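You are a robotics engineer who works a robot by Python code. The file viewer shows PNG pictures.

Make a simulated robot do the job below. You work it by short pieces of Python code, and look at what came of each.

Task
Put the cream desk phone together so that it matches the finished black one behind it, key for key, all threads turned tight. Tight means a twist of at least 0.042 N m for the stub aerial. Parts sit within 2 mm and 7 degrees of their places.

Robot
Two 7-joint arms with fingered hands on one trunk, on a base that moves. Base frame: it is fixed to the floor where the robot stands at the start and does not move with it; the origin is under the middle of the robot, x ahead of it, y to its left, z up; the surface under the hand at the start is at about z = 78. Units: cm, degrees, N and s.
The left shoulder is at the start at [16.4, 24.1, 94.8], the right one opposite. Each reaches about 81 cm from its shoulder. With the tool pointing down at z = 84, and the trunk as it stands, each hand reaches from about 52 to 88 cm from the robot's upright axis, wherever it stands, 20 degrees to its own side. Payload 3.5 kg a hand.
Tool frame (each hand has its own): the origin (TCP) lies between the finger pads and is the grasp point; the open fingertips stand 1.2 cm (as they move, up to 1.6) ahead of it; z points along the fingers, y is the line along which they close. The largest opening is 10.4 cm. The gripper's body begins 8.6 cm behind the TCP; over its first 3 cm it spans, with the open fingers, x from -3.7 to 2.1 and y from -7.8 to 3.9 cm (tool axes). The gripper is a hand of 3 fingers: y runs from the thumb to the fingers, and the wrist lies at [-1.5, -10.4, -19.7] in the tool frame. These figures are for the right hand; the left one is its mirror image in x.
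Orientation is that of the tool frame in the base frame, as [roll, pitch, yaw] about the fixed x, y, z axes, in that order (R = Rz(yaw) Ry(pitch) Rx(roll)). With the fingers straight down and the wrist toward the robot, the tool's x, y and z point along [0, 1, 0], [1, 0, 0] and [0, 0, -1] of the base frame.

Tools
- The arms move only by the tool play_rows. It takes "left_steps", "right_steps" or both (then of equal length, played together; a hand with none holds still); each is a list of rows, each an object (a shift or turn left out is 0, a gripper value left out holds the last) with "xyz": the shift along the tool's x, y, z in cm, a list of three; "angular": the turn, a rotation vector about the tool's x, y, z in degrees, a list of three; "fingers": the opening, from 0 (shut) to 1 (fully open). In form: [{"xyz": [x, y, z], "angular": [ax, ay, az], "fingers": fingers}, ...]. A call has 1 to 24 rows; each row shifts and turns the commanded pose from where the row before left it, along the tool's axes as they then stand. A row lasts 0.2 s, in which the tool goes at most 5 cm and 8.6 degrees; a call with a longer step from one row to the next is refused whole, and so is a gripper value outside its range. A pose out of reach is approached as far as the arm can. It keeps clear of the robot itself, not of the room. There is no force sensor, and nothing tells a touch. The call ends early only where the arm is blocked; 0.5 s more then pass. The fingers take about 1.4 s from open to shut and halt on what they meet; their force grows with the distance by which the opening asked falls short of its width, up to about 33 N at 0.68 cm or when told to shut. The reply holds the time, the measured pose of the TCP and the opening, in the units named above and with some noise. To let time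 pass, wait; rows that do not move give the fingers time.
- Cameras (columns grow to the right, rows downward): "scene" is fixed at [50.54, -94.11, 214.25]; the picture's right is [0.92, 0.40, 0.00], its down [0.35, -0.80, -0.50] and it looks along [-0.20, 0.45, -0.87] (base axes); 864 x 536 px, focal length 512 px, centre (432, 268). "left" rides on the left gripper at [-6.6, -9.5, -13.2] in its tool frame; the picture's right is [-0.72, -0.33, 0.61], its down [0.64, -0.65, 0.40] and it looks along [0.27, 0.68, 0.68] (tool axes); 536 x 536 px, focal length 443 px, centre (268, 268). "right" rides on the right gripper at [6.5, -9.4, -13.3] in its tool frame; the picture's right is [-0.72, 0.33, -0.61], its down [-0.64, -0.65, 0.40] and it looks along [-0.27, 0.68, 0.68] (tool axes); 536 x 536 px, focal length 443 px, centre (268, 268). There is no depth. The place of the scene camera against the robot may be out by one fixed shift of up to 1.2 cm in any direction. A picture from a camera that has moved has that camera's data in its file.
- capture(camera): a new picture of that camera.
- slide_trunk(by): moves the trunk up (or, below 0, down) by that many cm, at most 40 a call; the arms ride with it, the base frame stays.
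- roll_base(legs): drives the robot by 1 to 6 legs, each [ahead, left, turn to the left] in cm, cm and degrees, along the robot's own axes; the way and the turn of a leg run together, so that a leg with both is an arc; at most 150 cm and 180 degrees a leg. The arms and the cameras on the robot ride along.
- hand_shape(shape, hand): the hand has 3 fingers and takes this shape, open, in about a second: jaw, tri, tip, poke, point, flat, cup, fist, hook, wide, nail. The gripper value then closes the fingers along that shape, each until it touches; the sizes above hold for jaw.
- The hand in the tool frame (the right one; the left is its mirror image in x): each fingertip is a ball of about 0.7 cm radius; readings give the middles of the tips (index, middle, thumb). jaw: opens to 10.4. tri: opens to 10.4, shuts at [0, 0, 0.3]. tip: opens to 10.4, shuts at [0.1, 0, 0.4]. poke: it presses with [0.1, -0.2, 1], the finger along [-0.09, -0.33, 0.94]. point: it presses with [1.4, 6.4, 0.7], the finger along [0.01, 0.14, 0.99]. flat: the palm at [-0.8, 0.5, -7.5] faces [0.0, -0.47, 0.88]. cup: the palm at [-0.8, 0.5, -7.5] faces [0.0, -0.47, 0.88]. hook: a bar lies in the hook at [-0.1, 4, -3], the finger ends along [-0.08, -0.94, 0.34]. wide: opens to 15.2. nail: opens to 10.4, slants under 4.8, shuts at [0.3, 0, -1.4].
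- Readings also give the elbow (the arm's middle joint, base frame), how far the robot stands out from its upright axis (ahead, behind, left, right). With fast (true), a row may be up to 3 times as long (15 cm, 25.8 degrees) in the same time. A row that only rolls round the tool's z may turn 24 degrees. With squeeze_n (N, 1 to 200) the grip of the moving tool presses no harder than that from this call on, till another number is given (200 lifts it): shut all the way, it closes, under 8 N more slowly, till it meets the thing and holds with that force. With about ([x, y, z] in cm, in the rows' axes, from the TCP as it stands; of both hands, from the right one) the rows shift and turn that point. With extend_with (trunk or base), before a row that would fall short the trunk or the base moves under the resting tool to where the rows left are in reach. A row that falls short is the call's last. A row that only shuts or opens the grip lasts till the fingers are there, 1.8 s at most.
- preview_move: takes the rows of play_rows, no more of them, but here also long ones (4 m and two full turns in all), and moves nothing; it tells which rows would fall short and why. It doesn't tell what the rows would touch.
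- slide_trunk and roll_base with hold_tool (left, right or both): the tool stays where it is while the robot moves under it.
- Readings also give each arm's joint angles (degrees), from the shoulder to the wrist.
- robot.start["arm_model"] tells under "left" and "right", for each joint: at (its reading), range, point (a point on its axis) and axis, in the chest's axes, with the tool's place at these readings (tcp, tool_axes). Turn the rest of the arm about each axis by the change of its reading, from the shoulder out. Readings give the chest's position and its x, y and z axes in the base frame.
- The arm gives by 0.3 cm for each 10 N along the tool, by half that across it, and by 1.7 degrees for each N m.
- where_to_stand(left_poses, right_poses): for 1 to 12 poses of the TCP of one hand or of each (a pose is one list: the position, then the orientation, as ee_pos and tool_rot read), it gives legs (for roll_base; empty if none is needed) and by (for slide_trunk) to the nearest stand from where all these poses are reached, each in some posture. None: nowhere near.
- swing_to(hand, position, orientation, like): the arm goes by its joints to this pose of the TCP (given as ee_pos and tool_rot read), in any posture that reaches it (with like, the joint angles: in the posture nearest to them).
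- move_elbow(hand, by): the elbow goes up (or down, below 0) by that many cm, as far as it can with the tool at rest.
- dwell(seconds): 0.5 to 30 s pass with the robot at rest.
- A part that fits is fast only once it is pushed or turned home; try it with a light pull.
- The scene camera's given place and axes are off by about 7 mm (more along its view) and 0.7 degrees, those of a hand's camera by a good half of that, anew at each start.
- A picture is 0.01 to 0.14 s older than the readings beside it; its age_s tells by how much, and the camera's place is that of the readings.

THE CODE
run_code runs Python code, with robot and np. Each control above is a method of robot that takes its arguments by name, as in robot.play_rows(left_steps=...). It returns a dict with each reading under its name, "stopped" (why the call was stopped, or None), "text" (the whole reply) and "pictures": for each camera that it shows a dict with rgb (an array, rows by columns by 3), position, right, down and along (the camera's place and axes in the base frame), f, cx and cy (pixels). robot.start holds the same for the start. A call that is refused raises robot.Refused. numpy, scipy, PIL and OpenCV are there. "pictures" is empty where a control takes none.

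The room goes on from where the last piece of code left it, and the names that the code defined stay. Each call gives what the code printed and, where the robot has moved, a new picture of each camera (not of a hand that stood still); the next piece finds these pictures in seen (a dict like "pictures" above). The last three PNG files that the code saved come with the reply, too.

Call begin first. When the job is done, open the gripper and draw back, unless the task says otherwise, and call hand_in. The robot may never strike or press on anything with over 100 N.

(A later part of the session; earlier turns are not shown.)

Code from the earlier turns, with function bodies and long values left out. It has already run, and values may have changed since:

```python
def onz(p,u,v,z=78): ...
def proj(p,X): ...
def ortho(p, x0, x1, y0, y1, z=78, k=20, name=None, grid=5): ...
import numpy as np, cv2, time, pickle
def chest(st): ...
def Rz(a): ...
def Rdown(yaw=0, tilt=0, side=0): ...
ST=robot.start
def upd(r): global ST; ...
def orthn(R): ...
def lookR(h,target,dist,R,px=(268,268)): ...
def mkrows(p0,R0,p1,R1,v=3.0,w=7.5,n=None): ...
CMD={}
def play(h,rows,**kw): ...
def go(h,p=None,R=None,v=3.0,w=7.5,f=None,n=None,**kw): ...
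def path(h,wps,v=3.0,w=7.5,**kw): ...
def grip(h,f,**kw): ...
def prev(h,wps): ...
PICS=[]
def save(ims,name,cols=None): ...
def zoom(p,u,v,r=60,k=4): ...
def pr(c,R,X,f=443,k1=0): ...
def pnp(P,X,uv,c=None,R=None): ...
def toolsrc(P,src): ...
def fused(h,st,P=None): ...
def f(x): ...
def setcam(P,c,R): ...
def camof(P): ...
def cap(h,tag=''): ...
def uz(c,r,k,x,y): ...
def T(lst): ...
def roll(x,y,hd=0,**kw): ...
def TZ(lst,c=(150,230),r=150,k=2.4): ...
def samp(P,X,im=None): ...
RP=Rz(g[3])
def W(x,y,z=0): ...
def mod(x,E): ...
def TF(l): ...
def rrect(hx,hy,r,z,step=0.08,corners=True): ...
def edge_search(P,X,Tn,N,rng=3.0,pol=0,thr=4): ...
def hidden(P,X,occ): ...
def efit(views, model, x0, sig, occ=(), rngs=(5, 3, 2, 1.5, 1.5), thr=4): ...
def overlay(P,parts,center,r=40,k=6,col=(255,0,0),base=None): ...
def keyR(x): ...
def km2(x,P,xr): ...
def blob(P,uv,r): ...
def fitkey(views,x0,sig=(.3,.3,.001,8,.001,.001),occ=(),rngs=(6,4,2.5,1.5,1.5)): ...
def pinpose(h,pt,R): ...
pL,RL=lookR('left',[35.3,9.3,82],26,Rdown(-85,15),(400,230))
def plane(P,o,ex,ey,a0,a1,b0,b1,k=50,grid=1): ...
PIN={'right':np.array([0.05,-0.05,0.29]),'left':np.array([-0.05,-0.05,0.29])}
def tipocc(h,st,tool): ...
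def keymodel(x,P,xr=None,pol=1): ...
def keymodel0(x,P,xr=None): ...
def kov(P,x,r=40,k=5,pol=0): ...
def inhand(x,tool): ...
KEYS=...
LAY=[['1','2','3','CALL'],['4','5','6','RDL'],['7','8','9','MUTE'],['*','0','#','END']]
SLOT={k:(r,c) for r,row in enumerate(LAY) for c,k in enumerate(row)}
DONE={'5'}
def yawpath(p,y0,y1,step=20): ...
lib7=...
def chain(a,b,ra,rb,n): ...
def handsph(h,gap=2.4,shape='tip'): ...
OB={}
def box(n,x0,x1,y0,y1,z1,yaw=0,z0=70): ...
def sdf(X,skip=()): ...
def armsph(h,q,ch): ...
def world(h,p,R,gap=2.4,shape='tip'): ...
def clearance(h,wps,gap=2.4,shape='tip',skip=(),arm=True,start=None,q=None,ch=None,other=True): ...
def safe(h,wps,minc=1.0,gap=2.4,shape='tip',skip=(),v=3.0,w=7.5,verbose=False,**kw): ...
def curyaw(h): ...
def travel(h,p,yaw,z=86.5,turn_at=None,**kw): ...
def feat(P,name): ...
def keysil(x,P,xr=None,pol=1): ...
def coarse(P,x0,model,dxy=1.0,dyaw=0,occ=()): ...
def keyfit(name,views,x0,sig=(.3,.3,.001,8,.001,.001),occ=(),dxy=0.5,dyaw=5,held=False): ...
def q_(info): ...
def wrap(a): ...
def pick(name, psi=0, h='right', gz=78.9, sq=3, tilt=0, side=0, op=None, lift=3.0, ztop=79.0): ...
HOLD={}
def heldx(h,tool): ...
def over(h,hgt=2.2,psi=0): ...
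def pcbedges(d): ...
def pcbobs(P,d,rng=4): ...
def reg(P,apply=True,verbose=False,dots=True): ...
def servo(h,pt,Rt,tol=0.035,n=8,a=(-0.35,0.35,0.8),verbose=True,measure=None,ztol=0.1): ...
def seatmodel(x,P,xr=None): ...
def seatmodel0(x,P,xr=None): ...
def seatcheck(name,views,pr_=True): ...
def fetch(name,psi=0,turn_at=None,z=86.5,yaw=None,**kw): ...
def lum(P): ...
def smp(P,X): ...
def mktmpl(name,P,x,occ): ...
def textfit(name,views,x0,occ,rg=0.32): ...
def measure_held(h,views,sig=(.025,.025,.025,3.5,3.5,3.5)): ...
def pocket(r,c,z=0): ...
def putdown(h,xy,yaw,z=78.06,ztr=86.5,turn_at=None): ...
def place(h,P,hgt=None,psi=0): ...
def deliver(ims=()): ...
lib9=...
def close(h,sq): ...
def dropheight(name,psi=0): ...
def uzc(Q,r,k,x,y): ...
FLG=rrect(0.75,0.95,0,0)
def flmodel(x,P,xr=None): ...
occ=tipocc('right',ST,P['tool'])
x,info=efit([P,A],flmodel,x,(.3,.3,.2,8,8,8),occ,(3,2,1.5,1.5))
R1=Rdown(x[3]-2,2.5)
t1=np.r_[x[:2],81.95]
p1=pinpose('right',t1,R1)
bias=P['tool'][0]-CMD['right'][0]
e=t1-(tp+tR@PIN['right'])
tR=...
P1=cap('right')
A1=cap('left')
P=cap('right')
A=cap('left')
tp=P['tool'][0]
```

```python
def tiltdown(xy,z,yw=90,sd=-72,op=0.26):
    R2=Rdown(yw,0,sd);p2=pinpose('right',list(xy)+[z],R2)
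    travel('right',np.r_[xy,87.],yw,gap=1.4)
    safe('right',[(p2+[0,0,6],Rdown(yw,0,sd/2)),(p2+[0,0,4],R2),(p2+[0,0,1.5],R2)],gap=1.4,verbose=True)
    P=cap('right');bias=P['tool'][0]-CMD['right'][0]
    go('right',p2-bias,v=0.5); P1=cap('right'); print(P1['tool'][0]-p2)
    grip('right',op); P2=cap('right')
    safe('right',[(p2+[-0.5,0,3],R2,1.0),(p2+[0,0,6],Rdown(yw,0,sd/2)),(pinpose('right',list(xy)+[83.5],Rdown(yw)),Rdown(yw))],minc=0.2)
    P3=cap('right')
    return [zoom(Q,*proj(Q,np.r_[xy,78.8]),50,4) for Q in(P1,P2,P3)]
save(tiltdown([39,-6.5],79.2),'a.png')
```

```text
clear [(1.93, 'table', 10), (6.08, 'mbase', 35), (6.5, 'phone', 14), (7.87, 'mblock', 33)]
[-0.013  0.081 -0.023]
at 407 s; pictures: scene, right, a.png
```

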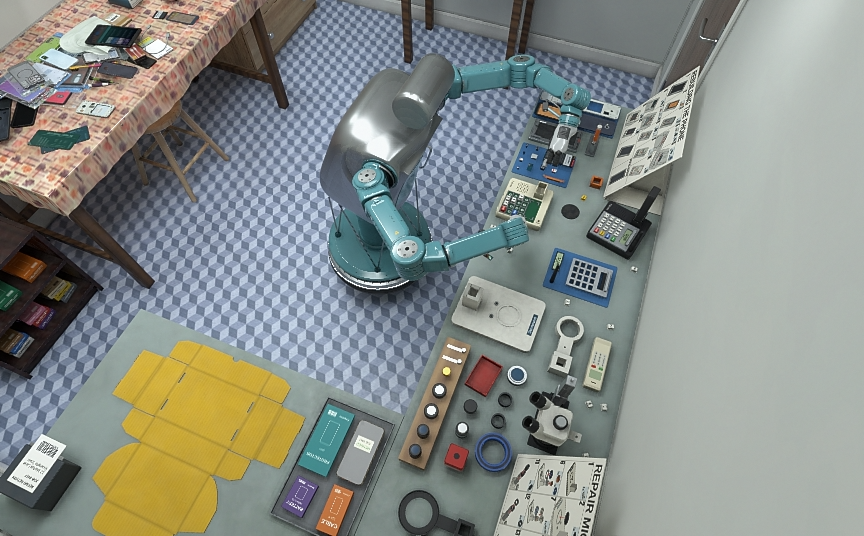

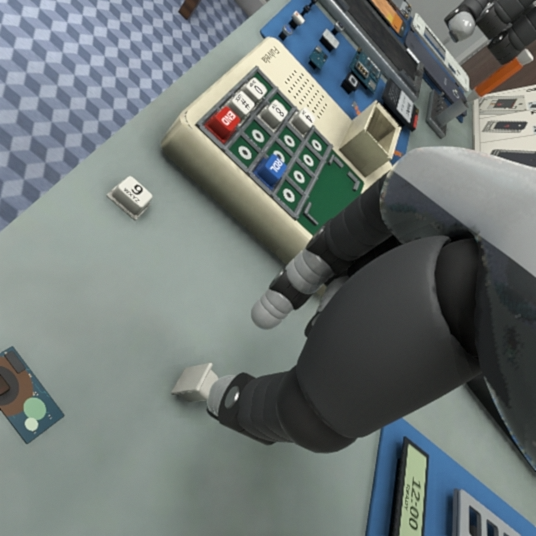

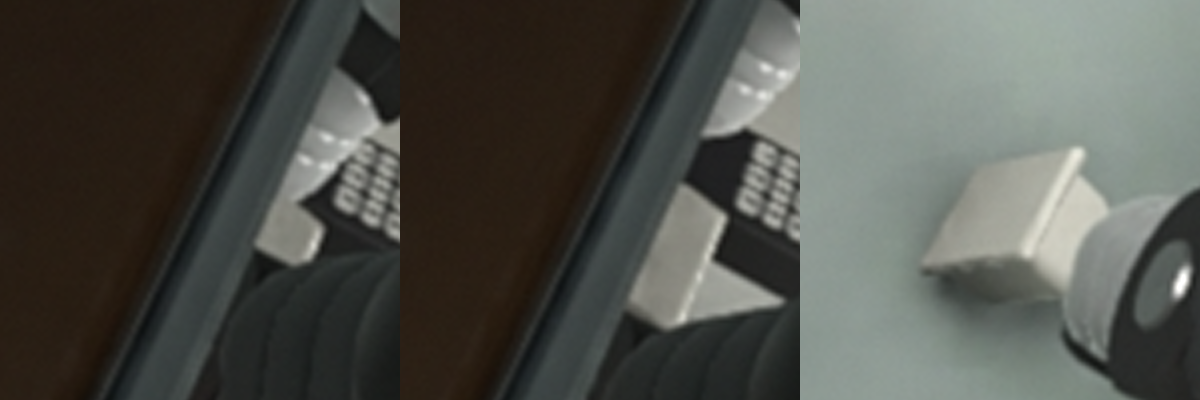

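```python
Q=PICS[-1];c=np.array([39,-6.5,78.8])
a=onz(*uzc(Q,50,4,122,270),78.0);b=onz(*uzc(Q,50,4,178,168),78.0);a2=onz(*uzc(Q,50,4,228,260),79.87);b2=onz(*uzc(Q,50,4,283,148),79.87);print(a,b,a2,b2)
m=(a+b+a2+b2)/4; d=(b+b2-a-a2);yw=np.degrees(np.arctan2(d[1],d[0])); t1=m+Rz(yw)@np.array([0,-0.62,0]);t1[2]=78.92;print(t1,yw)
R1=Rdown(yw,2);p1=pinpose('right',t1,R1);bias=Q['tool'][0]-CMD['right'][0]
path('right',[(p1-bias+[0,0,2.2],R1,1.5),(p1-bias-[0,0,0.05],R1,0.6)])
P=cap('right');print(t1-(P['tool'][0]+P['tool'][1]@PIN['right']))
close('right',3); go('right',CMD['right'][0]+[0,0,2],v=0.6);P1=cap('right');print(ST['right_fingertips'])
save([zoom(P,250,355,50,4),zoom(P1,250,355,50,4)],'a.png')
```

```text
[38.844 -7.365 78.   ] [38.826 -5.915 78.   ] [39.253 -7.433 79.87 ] [39.218 -5.931 79.87 ]
[39.655 -6.65  78.92 ] 91.0129565234641
[-0.084 -0.075 -0.069]
  close [(1.5, 0.57, 2.28), (2.0, 0.56, 2.28)]
[[0.11, 0.81, 0.45], [-0.87, -0.47, -5.16], [-0.08, -1.47, 0.36]]
at 412 s; pictures: scene, right, a.png
```

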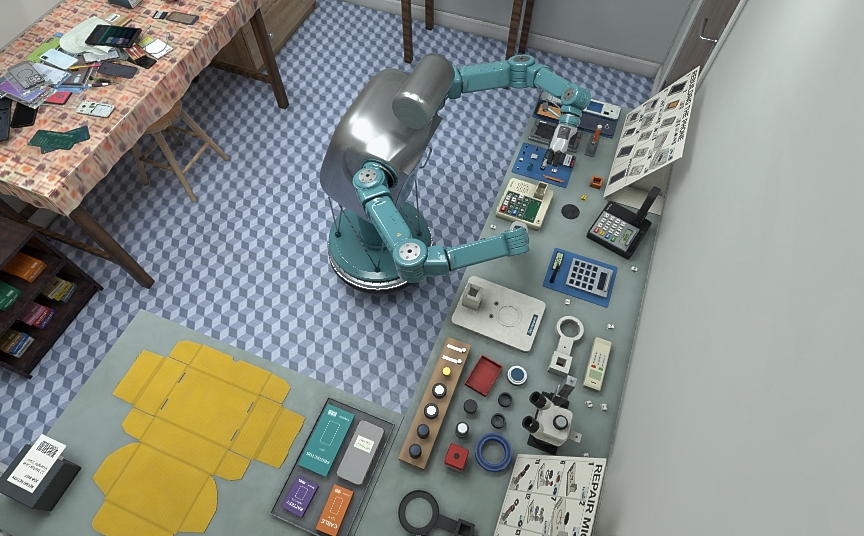

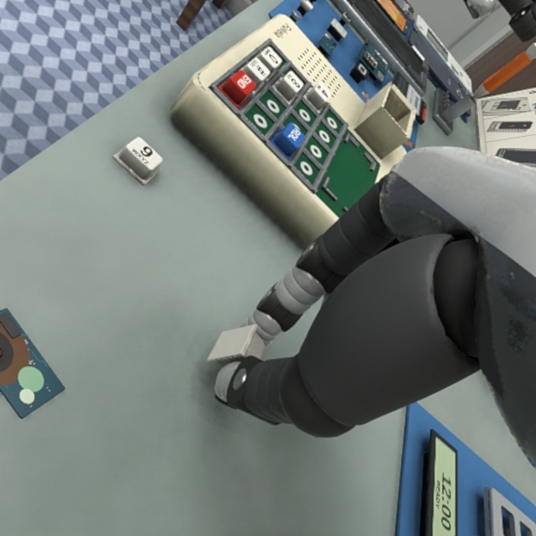

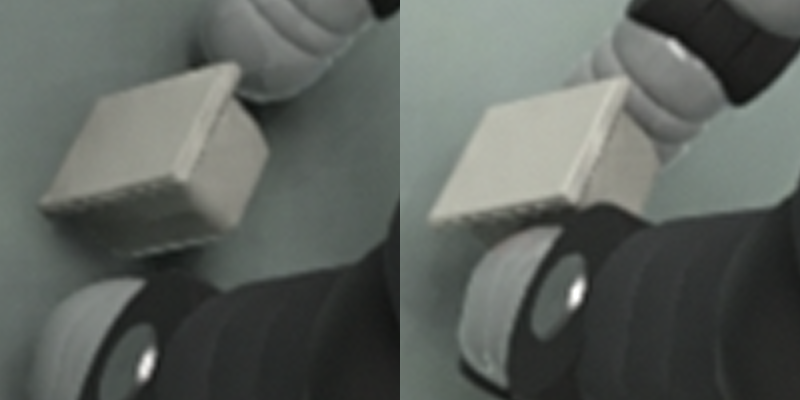

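```python
save(tiltdown([39,-6.5],79.12,sd=-74),'a.png')
```

```text
clear [(1.86, 'table', 10), (6.0, 'mbase', 35), (6.49, 'phone', 16), (7.91, 'mblock', 35)]
[-0.011 -0.115  0.064]
at 422 s; pictures: scene, right, a.png
```

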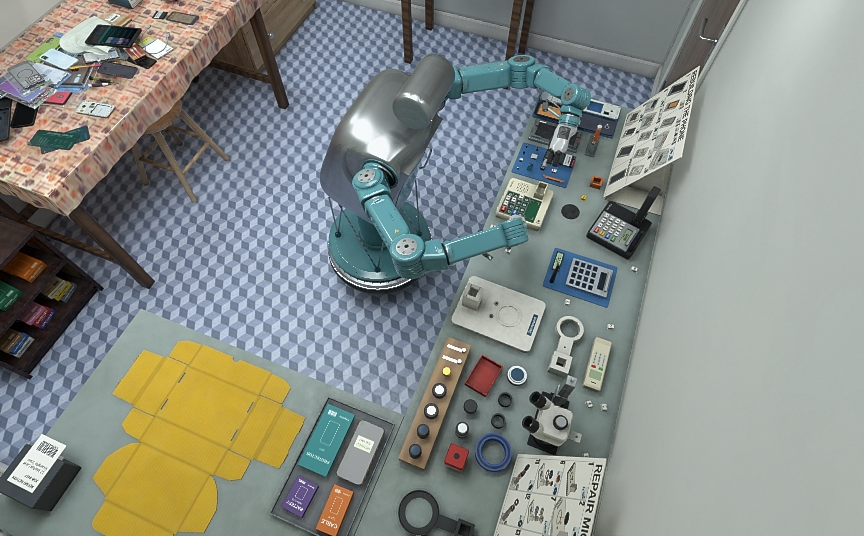

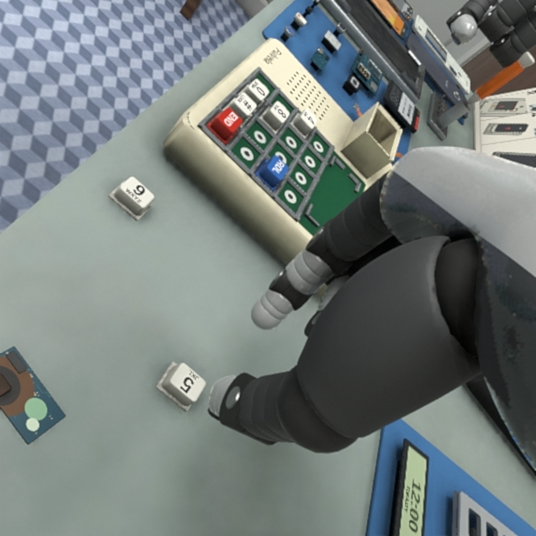

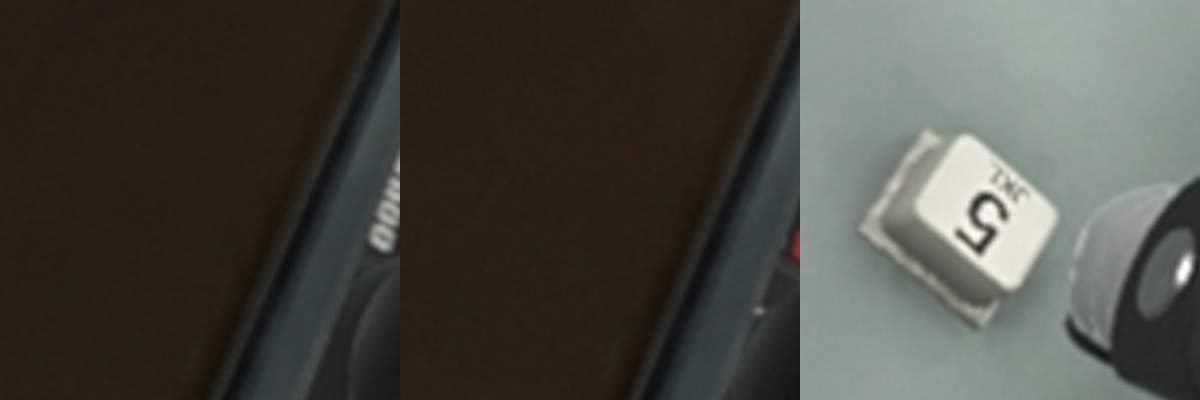

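```python
Q=PICS[-1];X=onz(*uzc(Q,50,4,185,212),79.0); x,info=keyfit('5',[Q],[X[0],X[1],79,-92,0,0],dyaw=15);print(x,q_(info));KEYS['5']=[x[0],x[1],x[3]]
def dropheight(name,psi=0):
    r,c=SLOT[name]; _,kb,kR=HOLD['right']; hh=0.45
    for (a,b),tip,rad in(((r-1,c),[.1,1.1,.42],.68),((r+1,c),[0,-1.23,.3],.78)):
        if 0<=a<4 and LAY[a][b] in DONE: hh=max(hh,1.28-((kR.T@(np.array(tip)-kb))[2]-rad))
    print('  drop',round(hh,2)); return hh
def place(h,P,hgt=None,psi=0):
    name,kb,kR=HOLD[h];r,c=SLOT[name]; hgt=hgt or dropheight(name,psi)
    Rt=orthn(RP@kR.T); pt=pocket(r,c,hgt)-Rt@kb
    bias=P['tool'][0]-CMD[h][0]; Rc=orthn(CMD[h][1]@P['tool'][1].T@Rt); cc=pt-bias; a=np.array([-0.3,0.3,0.8])
    p0,R0=CMD[h]
    play(h,mkrows(p0,R0,cc+a,Rc,v=1.5)+[{}]+mkrows(cc+a,Rc,cc+[0,0,.36],Rc,n=1)+mkrows(cc+[0,0,.36],Rc,cc,Rc,n=2))
    for it in range(3):
        P=servo(h,pt,Rt,tol=0.035,n=8,a=a)
        A=cap('left');reg(A); x=measure_held(h,[P,A]); e=RP.T@(x[:3]-keyR(x)[:,2]-pocket(r,c)); print('  bottom',e.round(3),x[3:].round(1))
        if abs(e[:2]).max()<0.065: break
        if it==2 or abs(e[:2]).max()>0.25: save([kov(P,x,45,4),kov(A,x,30,6)],'c.png'); raise RuntimeError('not centred')
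        name,kb,kR=HOLD[h]; pt=pocket(r,c,hgt)-Rt@kb
    im=[kov(P,x,45,4),kov(A,x,30,6)]
    grip(h,0.16 if psi%180==0 else 0.21); upd(robot.dwell(seconds=0.5))
    go(h,CMD[h][0]+[0,0,1.2],v=0.6); go(h,CMD[h][0]+[0,-1.5,3],v=2)
    P2=cap(h);reg(P2);A2=cap('left');reg(A2); x=seatcheck(name,[P2,A2]); DONE.add(name); HOLD.pop(h)
    return im+[overlay(Q,[seatmodel(x,Q)[0][0]],x[:3],r_,k_) for Q,r_,k_ in((P2,45,4),(A2,30,6))]
ims=fetch('5',psi=90); ims+=putdown('right',[39,-6],70); ims=fetch('5'); o=deliver(ims); save(o,'a.png')
```

```text
[ 38.877  -6.79   79.    -93.145   0.      0.   ] 74/99
clear [(2.44, 'table', 10), (8.35, 'phone', 11), (10.7, 'mbase', 19), (11.01, 'mblock', 45)]
5 hover [ 38.724  -6.88  -93.122] 62/89
  at key [ 0.065 -0.078 -0.089] -93.2 59/91
  close [(1.0, 0.52, 2.79), (1.5, 1.13, 2.78), (2.0, 1.13, 2.78)]
  gap 1.14 [[0.05, 1.31, 0.41], [-0.82, -0.37, -5.35], [0.0, -1.47, 0.3]]
  down 5 [ 39.035  -6.112 -18.471] 58/80 [0.86]
clear [(2.44, 'table', 10), (6.9, 'phone', 11), (10.15, 'mblock', 46), (10.36, 'mbase', 2)]
5 hover [ 39.018  -6.158 -19.155] 59/79
  at key [ 0.042  0.064 -0.157] -18.7 67/91
  at key [ 0.082 -0.053 -0.171] -19.0 69/91
  at key [-0.023  0.005 -0.119] -19.0 68/90
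  close [(0.8, 1.24, 3.42), (1.5, 0.52, 2.43), (2.0, 0.49, 2.43)]
  gap 0.51 [[0.13, 0.94, 0.47], [-0.91, -0.27, -5.3], [-0.03, -1.46, 0.47]]
  reg (43, 3, 39, [0.02, -0.06, 0.04], 0.22) (45, 2, 34, [0.08, -0.06, -0.05], 0.31)
  held [ 0.091 -0.341  1.185] shift [-0.23  0.01  0.07] text-edge [0.04 0.01 0.  ] [0.73, 0.71] rot [2.2 2.1 0.7] 69/100
  drop 1.21
  servo [[-0.01, 0.0, 0.05]] (44, 1, 37, [0.09, -0.07, 0.05], 0.26)
  held [ 0.081 -0.323  1.177] shift [0.01 0.   0.01] text-edge [ 0.03  0.03 -0.  ] [0.76, 0.73] rot [1.5 1.7 1.7] 63/103
  bottom [ 0.03  -0.014  1.165] [ 0.9 -0.6 -0.9]
  seat 5 [0.033 0.007 1.002] [-0.9 -0.1 -1.8] 105/124
at 456 s; pictures: scene, right, a.png
```

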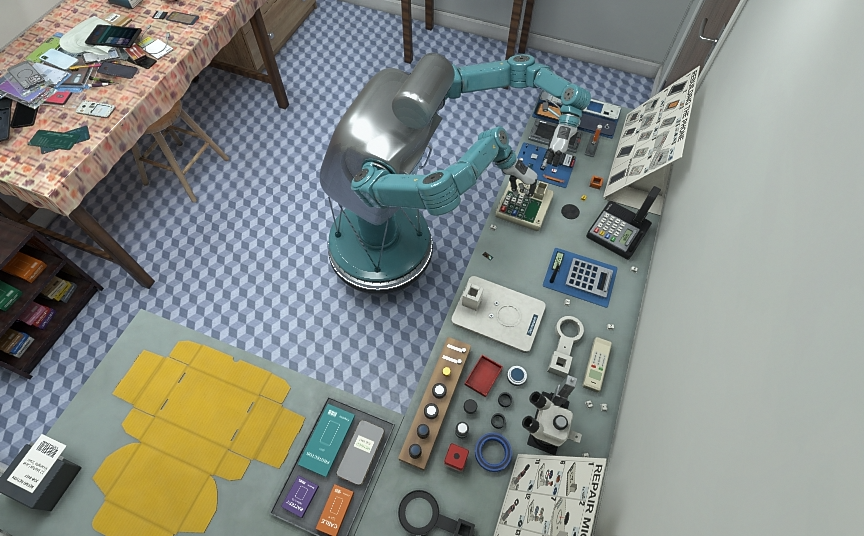

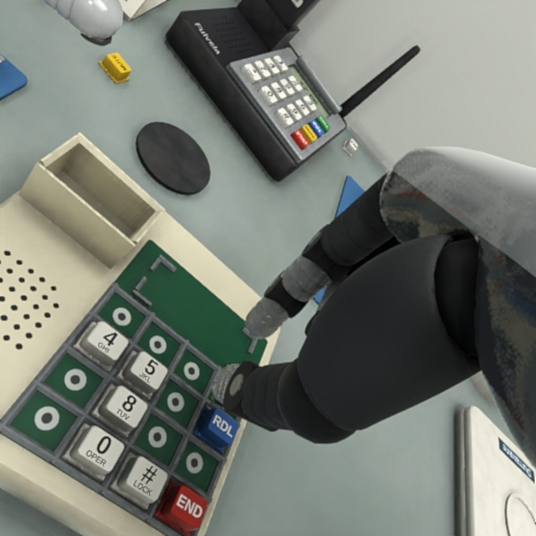

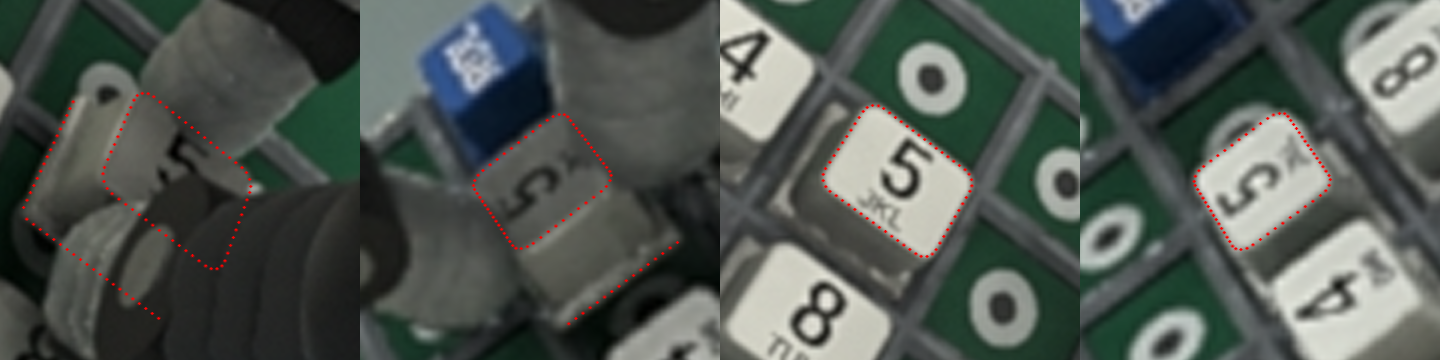

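```python
lib9=lib9.replace("gz=78.85,","gz=78.97,").replace("tilt=0,side=0,op","tilt=2,side=0,op");exec(lib9)
safe('right',[([36,-4,90],Rdown(0))])
p,R=lookR('left',[29,-4,102],36,Rdown(-85,42),(400,230)); print(p)
safe('left',[(p,R)],verbose=True)
ims=[]
for yw in(0,-70,70):
    travel('right',[36,-8,90],yw); A=cap('left'); im=cv2.resize(A['rgb'],None,fx=2,fy=2,interpolation=cv2.INTER_CUBIC)
    S=np.vstack([world('right',*fused('right',ST),1.6),armsph('right',ST['right_joint angles'],chest(ST))[5:]])
    for s_ in S[21:]:
        u,v=proj(A,s_[:3]); rr_=s_[3]*443/((s_[:3]-A['position'])@A['along']); 
        if rr_>0: cv2.circle(im,(int(u*2),int(v*2)),int(rr_*2),(255,0,0),1)
    ims.append(im[0:800,400:1072])
save(ims,'a.png')
```

```text
[ 33.684  16.077 104.895]
clear [(4.0, 'cradle', 0), (7.62, 'phone', 0), (10.12, 'table', 0), (10.74, 'driver', 34)]
at 468 s; pictures: scene, right, left
```

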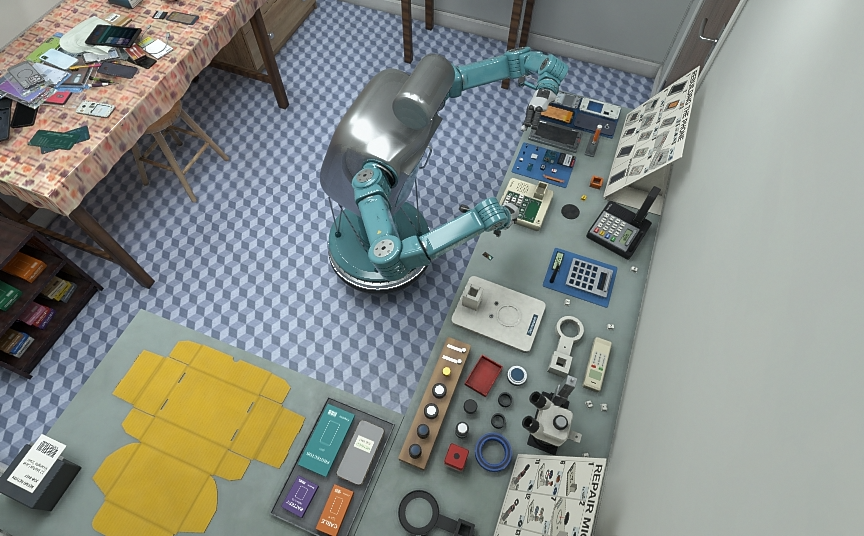

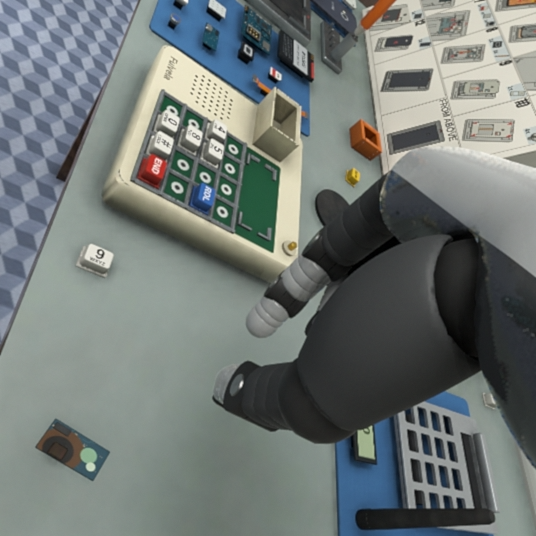

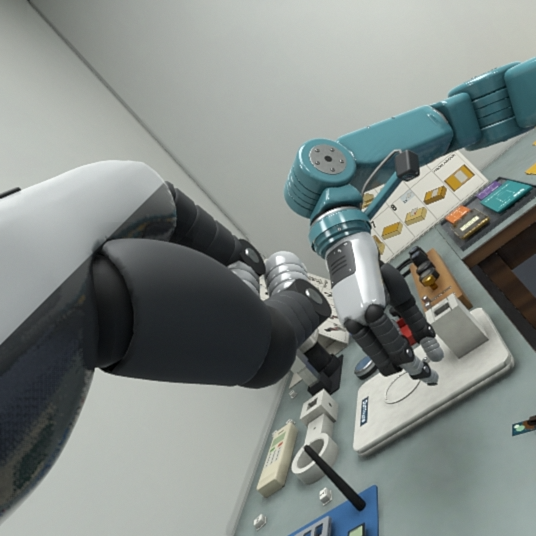

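View /workdir/runs/start0/a.png

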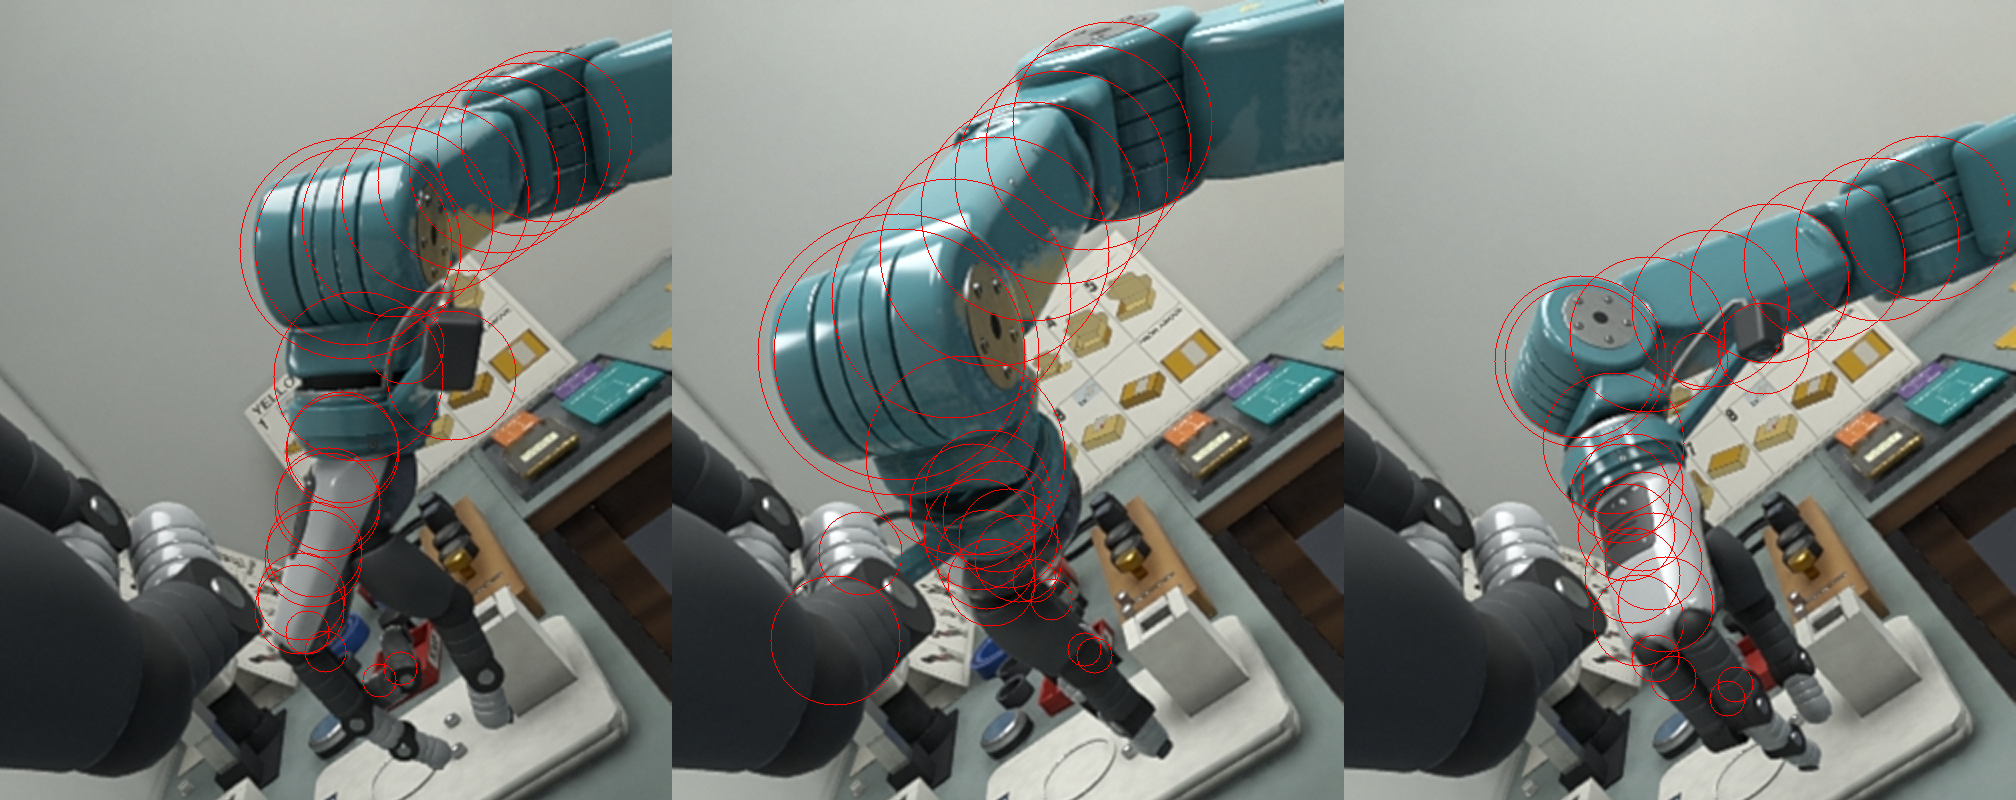

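```python
lib7=lib7.replace("(6.7,-10,-13.9,2.3),(4,-9.5,-15.5,1.5)","(6.9,-10.4,-14.3,2.3),(4,-9.5,-15.5,1.5),(3.5,-8,-13.3,1.0)"); exec(lib7)
def addkeys(excl=None):
    for k,v in KEYS.items():
        OB.pop('k'+k,None)
        if k not in DONE and k!=excl and not any(k==x[0] for x in HOLD.values()): box('k'+k,v[0]-.7,v[0]+.7,v[1]-.9,v[1]+.9,79.0,v[2])
def graspopts(name,h='right',sides=range(-50,51,10),tilts=(-12,2,14),top=6,dys=(0,)):
    k=KEYS[name];addkeys(name);out=[]
    for psi in(0,90,180,270):
        S=handsph(h,2.4 if psi%180==0 else 2.9)
        for sd in sides:
            for tl in tilts:
              for dy in dys:
                y=(k[2]+psi+dy+125)%360-125 if h=='right' else (k[2]+psi+dy+215)%360-215
                R=Rdown(y,tl,sd);p=pinpose(h,[k[0],k[1],78.97],R)
                X=np.vstack([np.c_[p+[0,0,dz]+S[:,:3]@R.T,S[:,3]] for dz in(0,2.5)])
                d=sdf(X); d['table']=d['table'][np.tile(S[:,2]<-2.5,2)]+0.5
                b=min((float(v.min()),n) for n,v in d.items())
                out.append((round(b[0],2),b[1],psi,round(y),sd,tl))
    out.sort(key=lambda a:-(min(a[0],2.2)-abs(a[4])*0.012-abs(a[5]-2)*0.03)); addkeys(); return out[:top]
for n in('MUTE','1','7','2','6','*','CALL','3'):
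    print(n,graspopts(n,top=7))
for n in('2','CALL','3','*'): print('L',n,graspopts(n,'left',top=5))
```

```text
MUTE [(2.14, 'posterL0', 180, -10, 20, 2), (2.22, 'posterL0', 0, 170, -30, 2), (2.29, 'posterL0', 180, -10, 30, 2), (2.07, 'posterL0', 180, -10, 10, 14), (1.66, 'posterL0', 180, -10, 10, 2), (2.17, 'posterL0', 0, 170, -20, -12), (2.37, 'posterL0', 0, 170, -30, -12)]
1 [(1.78, 'mbase', 180, 190, 0, 2), (2.09, 'mbase', 0, 10, 0, -12), (1.79, 'aerial', 180, 190, 10, 2), (2.18, 'mbase', 0, 10, -10, -12), (2.07, 'wall', 180, 190, 10, 14), (2.18, 'plate', 180, 190, 20, 14), (1.68, 'mbase', 180, 190, -10, 2)]
7 [(2.39, 'marm', 270, 10, 0, 2), (2.55, 'marm', 270, 10, -10, 2), (2.27, 'marm', 270, 10, 10, 2), (2.77, 'marm', 270, 10, -20, 2), (2.1, 'handset', 270, 10, 20, 2), (2.79, 'table', 270, 10, -30, 2), (2.5, 'table', 270, 10, -40, 2)]
2 [(0.5, 'wall', 270, 0, 0, 14), (0.52, 'wall', 270, 0, 10, 14), (0.52, 'wall', 270, 0, 20, 14), (0.49, 'wall', 270, 0, 30, 14), (0.22, 'blackaer', 270, 0, -10, 14), (-0.17, 'black', 0, 90, -10, 2), (-0.31, 'wall', 270, 0, 0, 2)]
6 [(1.2, 'handset', 270, -48, 0, -12), (0.8, 'post', 270, -48, 10, 2), (0.64, 'handset', 270, -48, 0, 2), (0.99, 'handset', 270, -48, -10, -12), (0.42, 'handset', 270, -48, -10, 2), (0.74, 'mhead', 90, 132, -10, -12), (0.75, 'handset', 270, -48, -20, -12)]
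* [(-0.02, 'handset', 270, 112, -20, 2), (0.01, 'k6', 180, 22, -30, 2), (0.1, 'wall', 90, -68, 10, -12), (0.18, 'handset', 90, -68, 20, -12), (-0.02, 'k6', 180, 22, -40, 2), (-0.61, 'handset', 90, -68, 10, 2), (-0.53, 'handset', 90, -68, 20, 2)]
CALL [(-0.15, 'carr', 90, 220, 30, 2), (-0.39, 'carr', 90, 220, 20, 2), (-0.18, 'marmblk', 90, 220, 40, 2), (-0.14, 'mfoot', 180, -50, -10, -12), (-0.33, 'carr', 270, 40, -30, 2), (-0.02, 'handset', 90, 220, 30, 14), (-0.28, 'marmblk', 270, 40, -40, 2)]
3 [(0.87, 'post', 90, -57, -10, 2), (0.14, 'wall', 90, -57, -20, 14), (-0.47, 'post', 90, -57, -10, 14), (-0.92, 'wall', 90, -57, -20, 2), (-0.8, 'posterR2', 90, -57, 0, -12), (-0.81, 'wall', 90, -57, -10, -12), (-2.06, 'post', 90, -57, 0, 2)]
L 2 [(0.51, 'wall', 270, 0, 10, 14), (0.48, 'wall', 270, 0, 20, 14), (0.2, 'blackaer', 270, 0, 0, 14), (-0.28, 'wall', 270, 0, 0, 2), (0.43, 'wall', 270, 0, 30, 14)]
L CALL [(-0.13, 'carr', 90, -140, 30, 2), (-0.56, 'carr', 180, -50, 0, 2), (-0.11, 'mfoot', 90, -140, 40, 2), (-0.2, 'mfoot', 180, -50, 0, -12), (-0.2, 'mfoot', 180, -50, -10, -12)]
L 3 [(-1.16, 'mhead', 90, -57, -10, 2), (-1.31, 'wall', 90, -57, -20, 2), (-1.05, 'post', 90, -57, -20, 14), (-1.11, 'wall', 90, -57, -10, -12), (-1.71, 'mhead', 90, -57, 0, -12)]
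L * [(0.21, 'handset', 90, -68, 10, -12), (-0.47, 'handset', 90, -68, 0, 2), (0.18, 'handset', 90, -68, 20, -12), (-0.05, 'k6', 180, 22, -40, 2), (0.17, 'handset', 90, -68, 30, -12)]
at 468 s; pictures: none, as the robot has not moved
```

```python
box('wall',80.7,120.7,-150,150,250,yaw=2.0); box('mfoot',62,69.8,-61,-45.3,78.35); addkeys()
def bxy(): return np.array(ST['robot x, y, heading'][:2]+[0])
def park_left(): safe('left',[(np.r_[CMD['left'][0][:2]+[0,5],max(CMD['left'][0][2],100)],None),(bxy()+[44,26,104],Rdown(-30,10))])
def obs_left(): safe('left',[([37,33,100],Rdown(-65,10)),(pL+[1,4,1],RL)])
def carry(z=99,yaw=None):
    y=curyaw('right'); travel('right',bxy()+[55,-20,z],y if yaw is None else yaw,z=z,gap=1.4)
def fetch(name,psi=0,turn_at=None,z=86.5,side=0,dy=0,minc=1.0,**kw):
    k=KEYS[name]; y=(k[2]+psi+dy+125)%360-125; addkeys(name); R=Rdown(y,2,side); p=pinpose('right',[k[0],k[1],81.2],R)
    if side==0: travel('right',p,y,z=z,turn_at=turn_at,verbose=True,minc=minc)
    else:
        travel('right',np.r_[p[:2],z],y,z=z,turn_at=turn_at,minc=minc); safe('right',[(np.r_[p[:2],z],R),(p,R)],verbose=True,minc=minc)
    return pick(name,psi+dy,side=side,**kw)
def putdown(h,xy,theta,z=78.12,ztr=86.5,turn_at=None):
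    name,kb,kR=HOLD[h]; R=orthn(Rz(theta)@kR.T); t=np.r_[xy,z]-R@kb; yaw=np.degrees(np.arctan2(R[1,1],R[0,1])); yaw=(yaw+125)%360-125; addkeys()
    travel(h,np.r_[t[:2],ztr],yaw,z=ztr,turn_at=turn_at,gap=1.4); safe(h,[(np.r_[t[:2],ztr],R),(t+[0,0,1.5],R)],gap=1.4)
    P=cap(h); x0=heldx(h,P['tool']); x1,ncc=textfit(name,[P],x0,tipocc(h,ST,P['tool'])); 
    bias=P['tool'][0]-CMD[h][0]; go(h,t-bias,v=0.5)
    grip(h,0.26); go(h,CMD[h][0]+[0,0,2.3],v=0.8); HOLD.pop(h)
    P2=cap(h); x,info=keyfit(name,[P2],[xy[0],xy[1],79,theta,0,0],occ=tipocc(h,ST,P2['tool']),dyaw=15); print('  down',name,x[[0,1,3]],q_(info),ncc)
    KEYS[name]=[x[0],x[1],x[3]]; addkeys()
    return [kov(P,x1,45,4),kov(P2,x,45,4)]
park_left(); carry(yaw=0); roll(-8,30)
ims=fetch('MUTE',180,z=92,side=15); save(ims,'a.png')
```

```text
base [-8.15, 29.57, -0.4]
clear [(2.06, 'posterL0', 11), (2.39, 'table', 0), (3.59, 'black', 13), (3.68, 'posterL1', 14)]
MUTE hover [ 55.367  23.084 169.099] 31/35
  at key [ 0.009  0.095 -0.089] 169.2 64/85
  close [(1.4, 0.8, 2.33), (1.9, 0.8, 2.38)]
  gap 0.8 [[0.1, 0.94, 0.4], [-0.88, -0.29, -5.2], [0.01, -1.44, 0.29]]
at 486 s; pictures: scene, right, left, a.png
```

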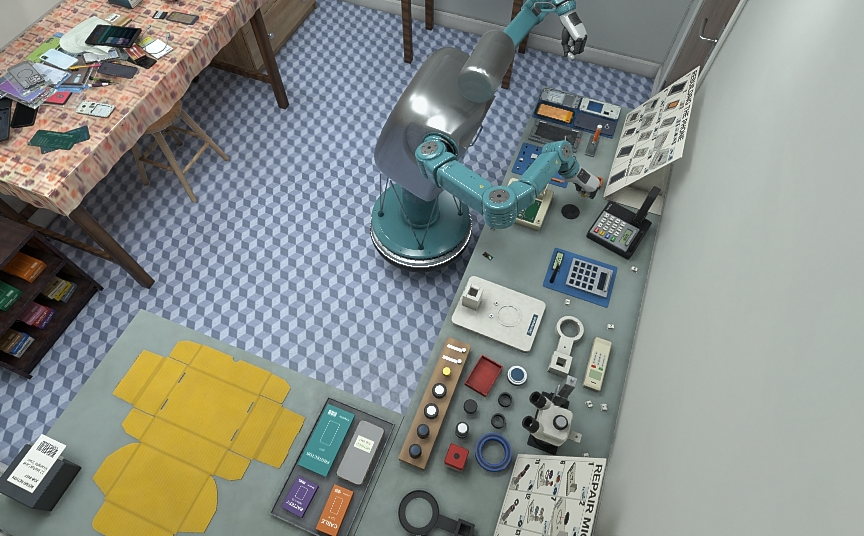

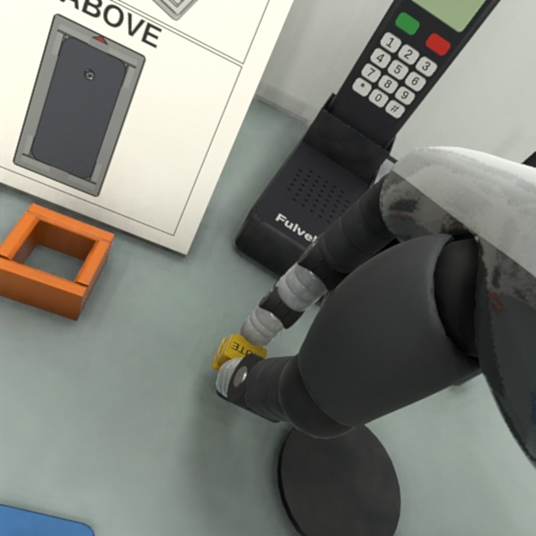

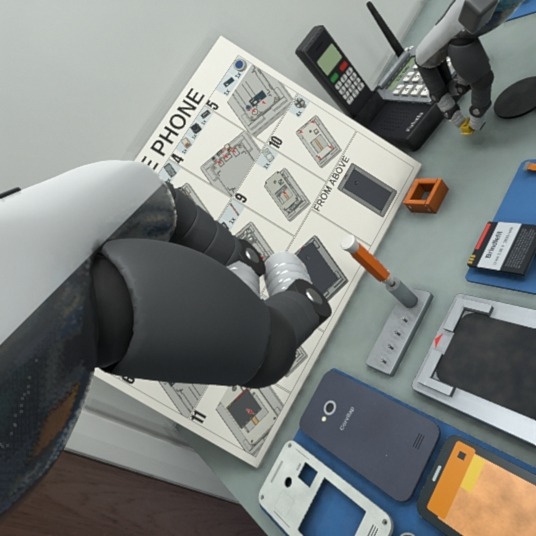

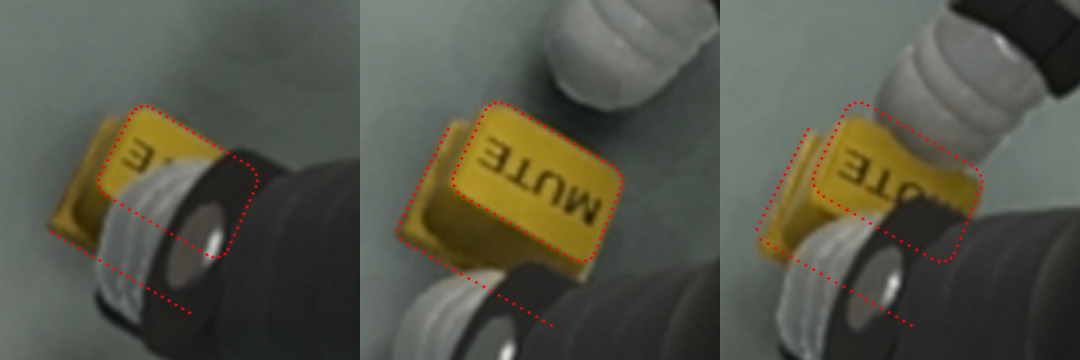

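```python
go('right',CMD['right'][0]+[-2,0,8]); BV=[]
for (tg,yaw,tilt,side,d,px) in (([68,12,82],0,-12,0,27,(130,230)),([71,10,83],0,20,0,30,(150,200)),([70,10,82],50,0,0,30,(130,230))):
    p,R=lookR('right',tg,d,Rdown(yaw,tilt,side),px)
    try: safe('right',[(p,R)],minc=2.5,verbose=True); BV.append(cap('right','black')); print(BV[-1]['id'])
    except RuntimeError as e: print(p,str(e)[:150])
save([zoom(p,170,200,170,2) for p in BV],'b.png')
carry(); roll(-21,12)
ims=putdown('right',[40,-4],-40); save(ims,'a.png')
```

```text
clear [(5.04, 'blackaer', 14), (7.2, 'black', 10), (7.44, 'posterL1', 11), (8.3, 'posterL2', 14)]
205
clear [(6.04, 'blackaer', 14), (6.51, 'black', 10), (7.68, 'plate', 0), (8.23, 'lcd', 0)]
206
clear [(4.73, 'blackaer', 11), (6.68, 'wall', 25), (6.87, 'black', 0), (7.68, 'plate', 0)]
[69.553 -0.95  92.709] right hand would fall short: row 3 (row 3: the arm is stretched; short by 1.2 cm and 5.0 degrees; no clear posture reaches the last pose from here; it
base [-21.42, 11.73, -0.2]
Traceback (most recent call last):
  File "code66", line 9, in <module>
    ims=putdown('right',[40,-4],-40); save(ims,'a.png')
  File "code65", line 16, in putdown
    travel(h,np.r_[t[:2],ztr],yaw,z=ztr,turn_at=turn_at,gap=1.4); safe(h,[(np.r_[t[:2],ztr],R),(t+[0,0,1.5],R)],gap=1.4)
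                                                                  ~~~~^^^^^^^^^^^^^^^^^^^^^^^^^^^^^^^^^^^^^^^^^^^^^^^^^^
RuntimeError: right hand would fall short: row 1, 2 (row 1: joint 6 at its end (1 is at the shoulder); short by 0.0 cm and 7.0 degrees; no clear posture reaches the last pose from here; it does with the base 10.0 cm ahead and 0.0 to the left; it does with the tool turned by [2.0, -15.0, 2.0] degrees about the base axes; with extend_with the robot looks for a place from which the rows are in reach)
right fingert
at 502 s; pictures: scene, right, left, b.png
```

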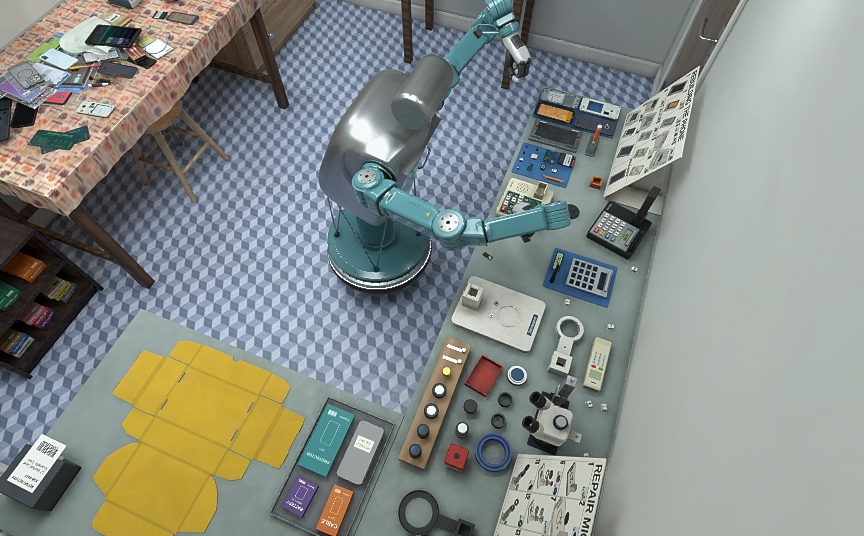

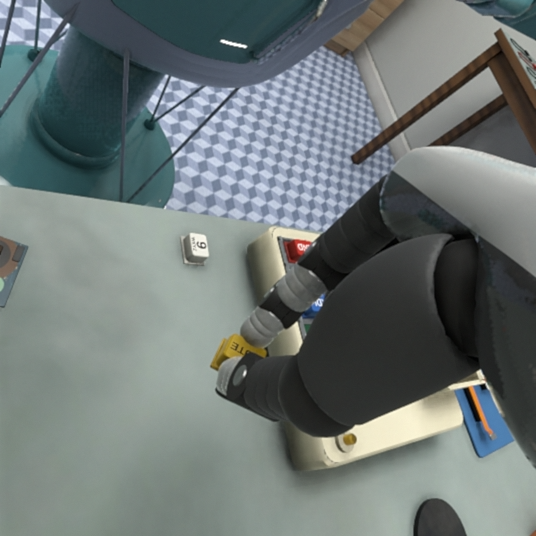

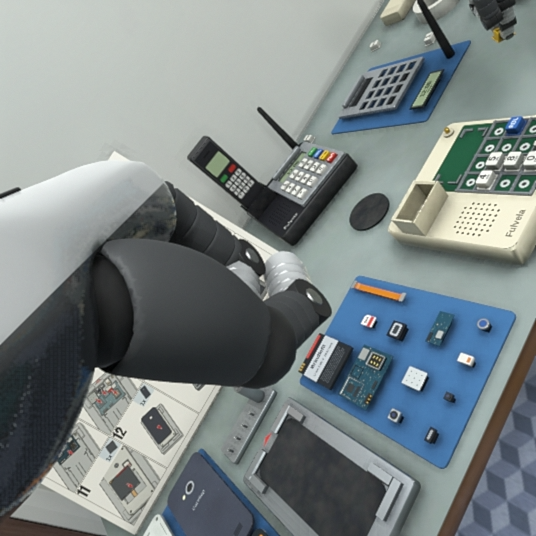

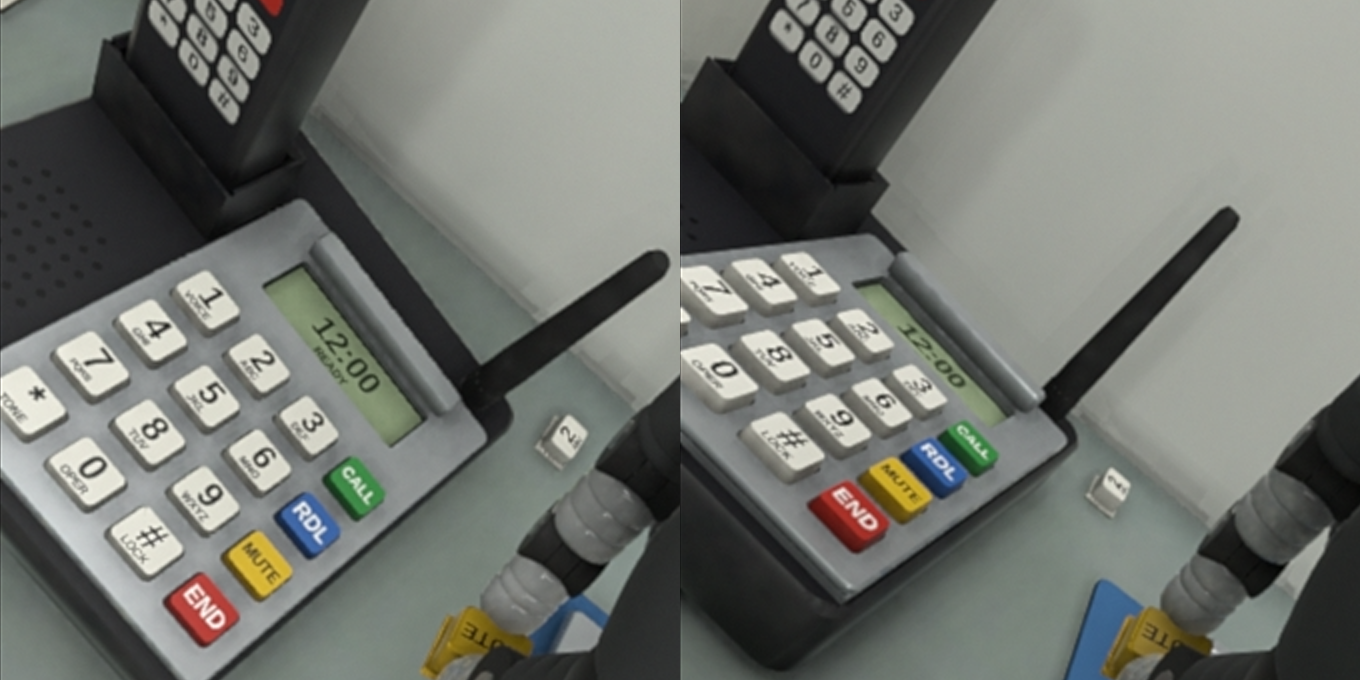

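```python
ims=putdown('right',[40,-4],108); 
def TB(l): return TZ([(i,x%680,y) for i,x,y in l],(170,200),170,2)
print('aer top',TB([(205,655,262),(206,1229,215)]),'aer base',TB([(205,482,392),(206,1058,405)]))
print('fp fr',TB([(205,487,438),(206,1067,437)]),'fp fl',TB([(205,303,198),(206,876,235)]),'body fr',TB([(205,512,418),(206,1076,432)]))
print('CALL',TB([(205,358,486),(206,972,443)]),'END',TB([(205,204,607),(206,855,510)]),'1',TB([(205,205,301),(206,810,274)]))
print('ridge R',TB([(205,445,408),(206,1038,398)]),'cradle',TB([(205,232,193),(206,835,190)]),TB([(205,303,157),(206,887,183)]),TB([(205,104,40),(206,710,58)]))
print('lcd text',TB([(205,349,355),(206,935,357)]))
x,info=keyfit('2',[PICS[205]],[76.8,2.15,79,90,0,0]);print(x,q_(info))
save(ims+[ortho(PICS[205],60,84,-3,15,81.08,22,grid=2)],'a.png')
```

```text
down MUTE [ 39.939  -3.992 108.895] 29/48 [0.72]
aer top (array([73.96,  6.67, 90.99]), [0.0, 0.0]) aer base (array([73.75,  6.51, 81.64]), [0.9, 0.8])
fp fr (array([72.48,  5.53, 81.59]), [0.5, 0.5]) fp fl (array([74.78, 15.09, 81.54]), [0.7, 0.7]) body fr (array([74.14,  5.13, 81.09]), [1.4, 1.4])
CALL (array([67.88,  8.07, 81.87]), [0.3, 0.3]) END (array([62.28,  9.35, 81.91]), [0.4, 0.4]) 1 (array([69.31, 14.84, 81.95]), [0.6, 0.6])
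ridge R (array([71.75,  7.35, 82.41]), [0.9, 0.9]) cradle (array([71.86, 16.25, 83.32]), [0.9, 0.9]) (array([74.49, 15.69, 83.48]), [0.3, 0.3]) (array([72.69, 21.36, 83.53]), [0.6, 0.6])
lcd text (array([71.66, 10.73, 81.11]), [0.3, 0.3])
[76.882  2.074 79.    89.743  0.    -0.   ] 82/99
at 515 s; pictures: scene, right, a.png
```

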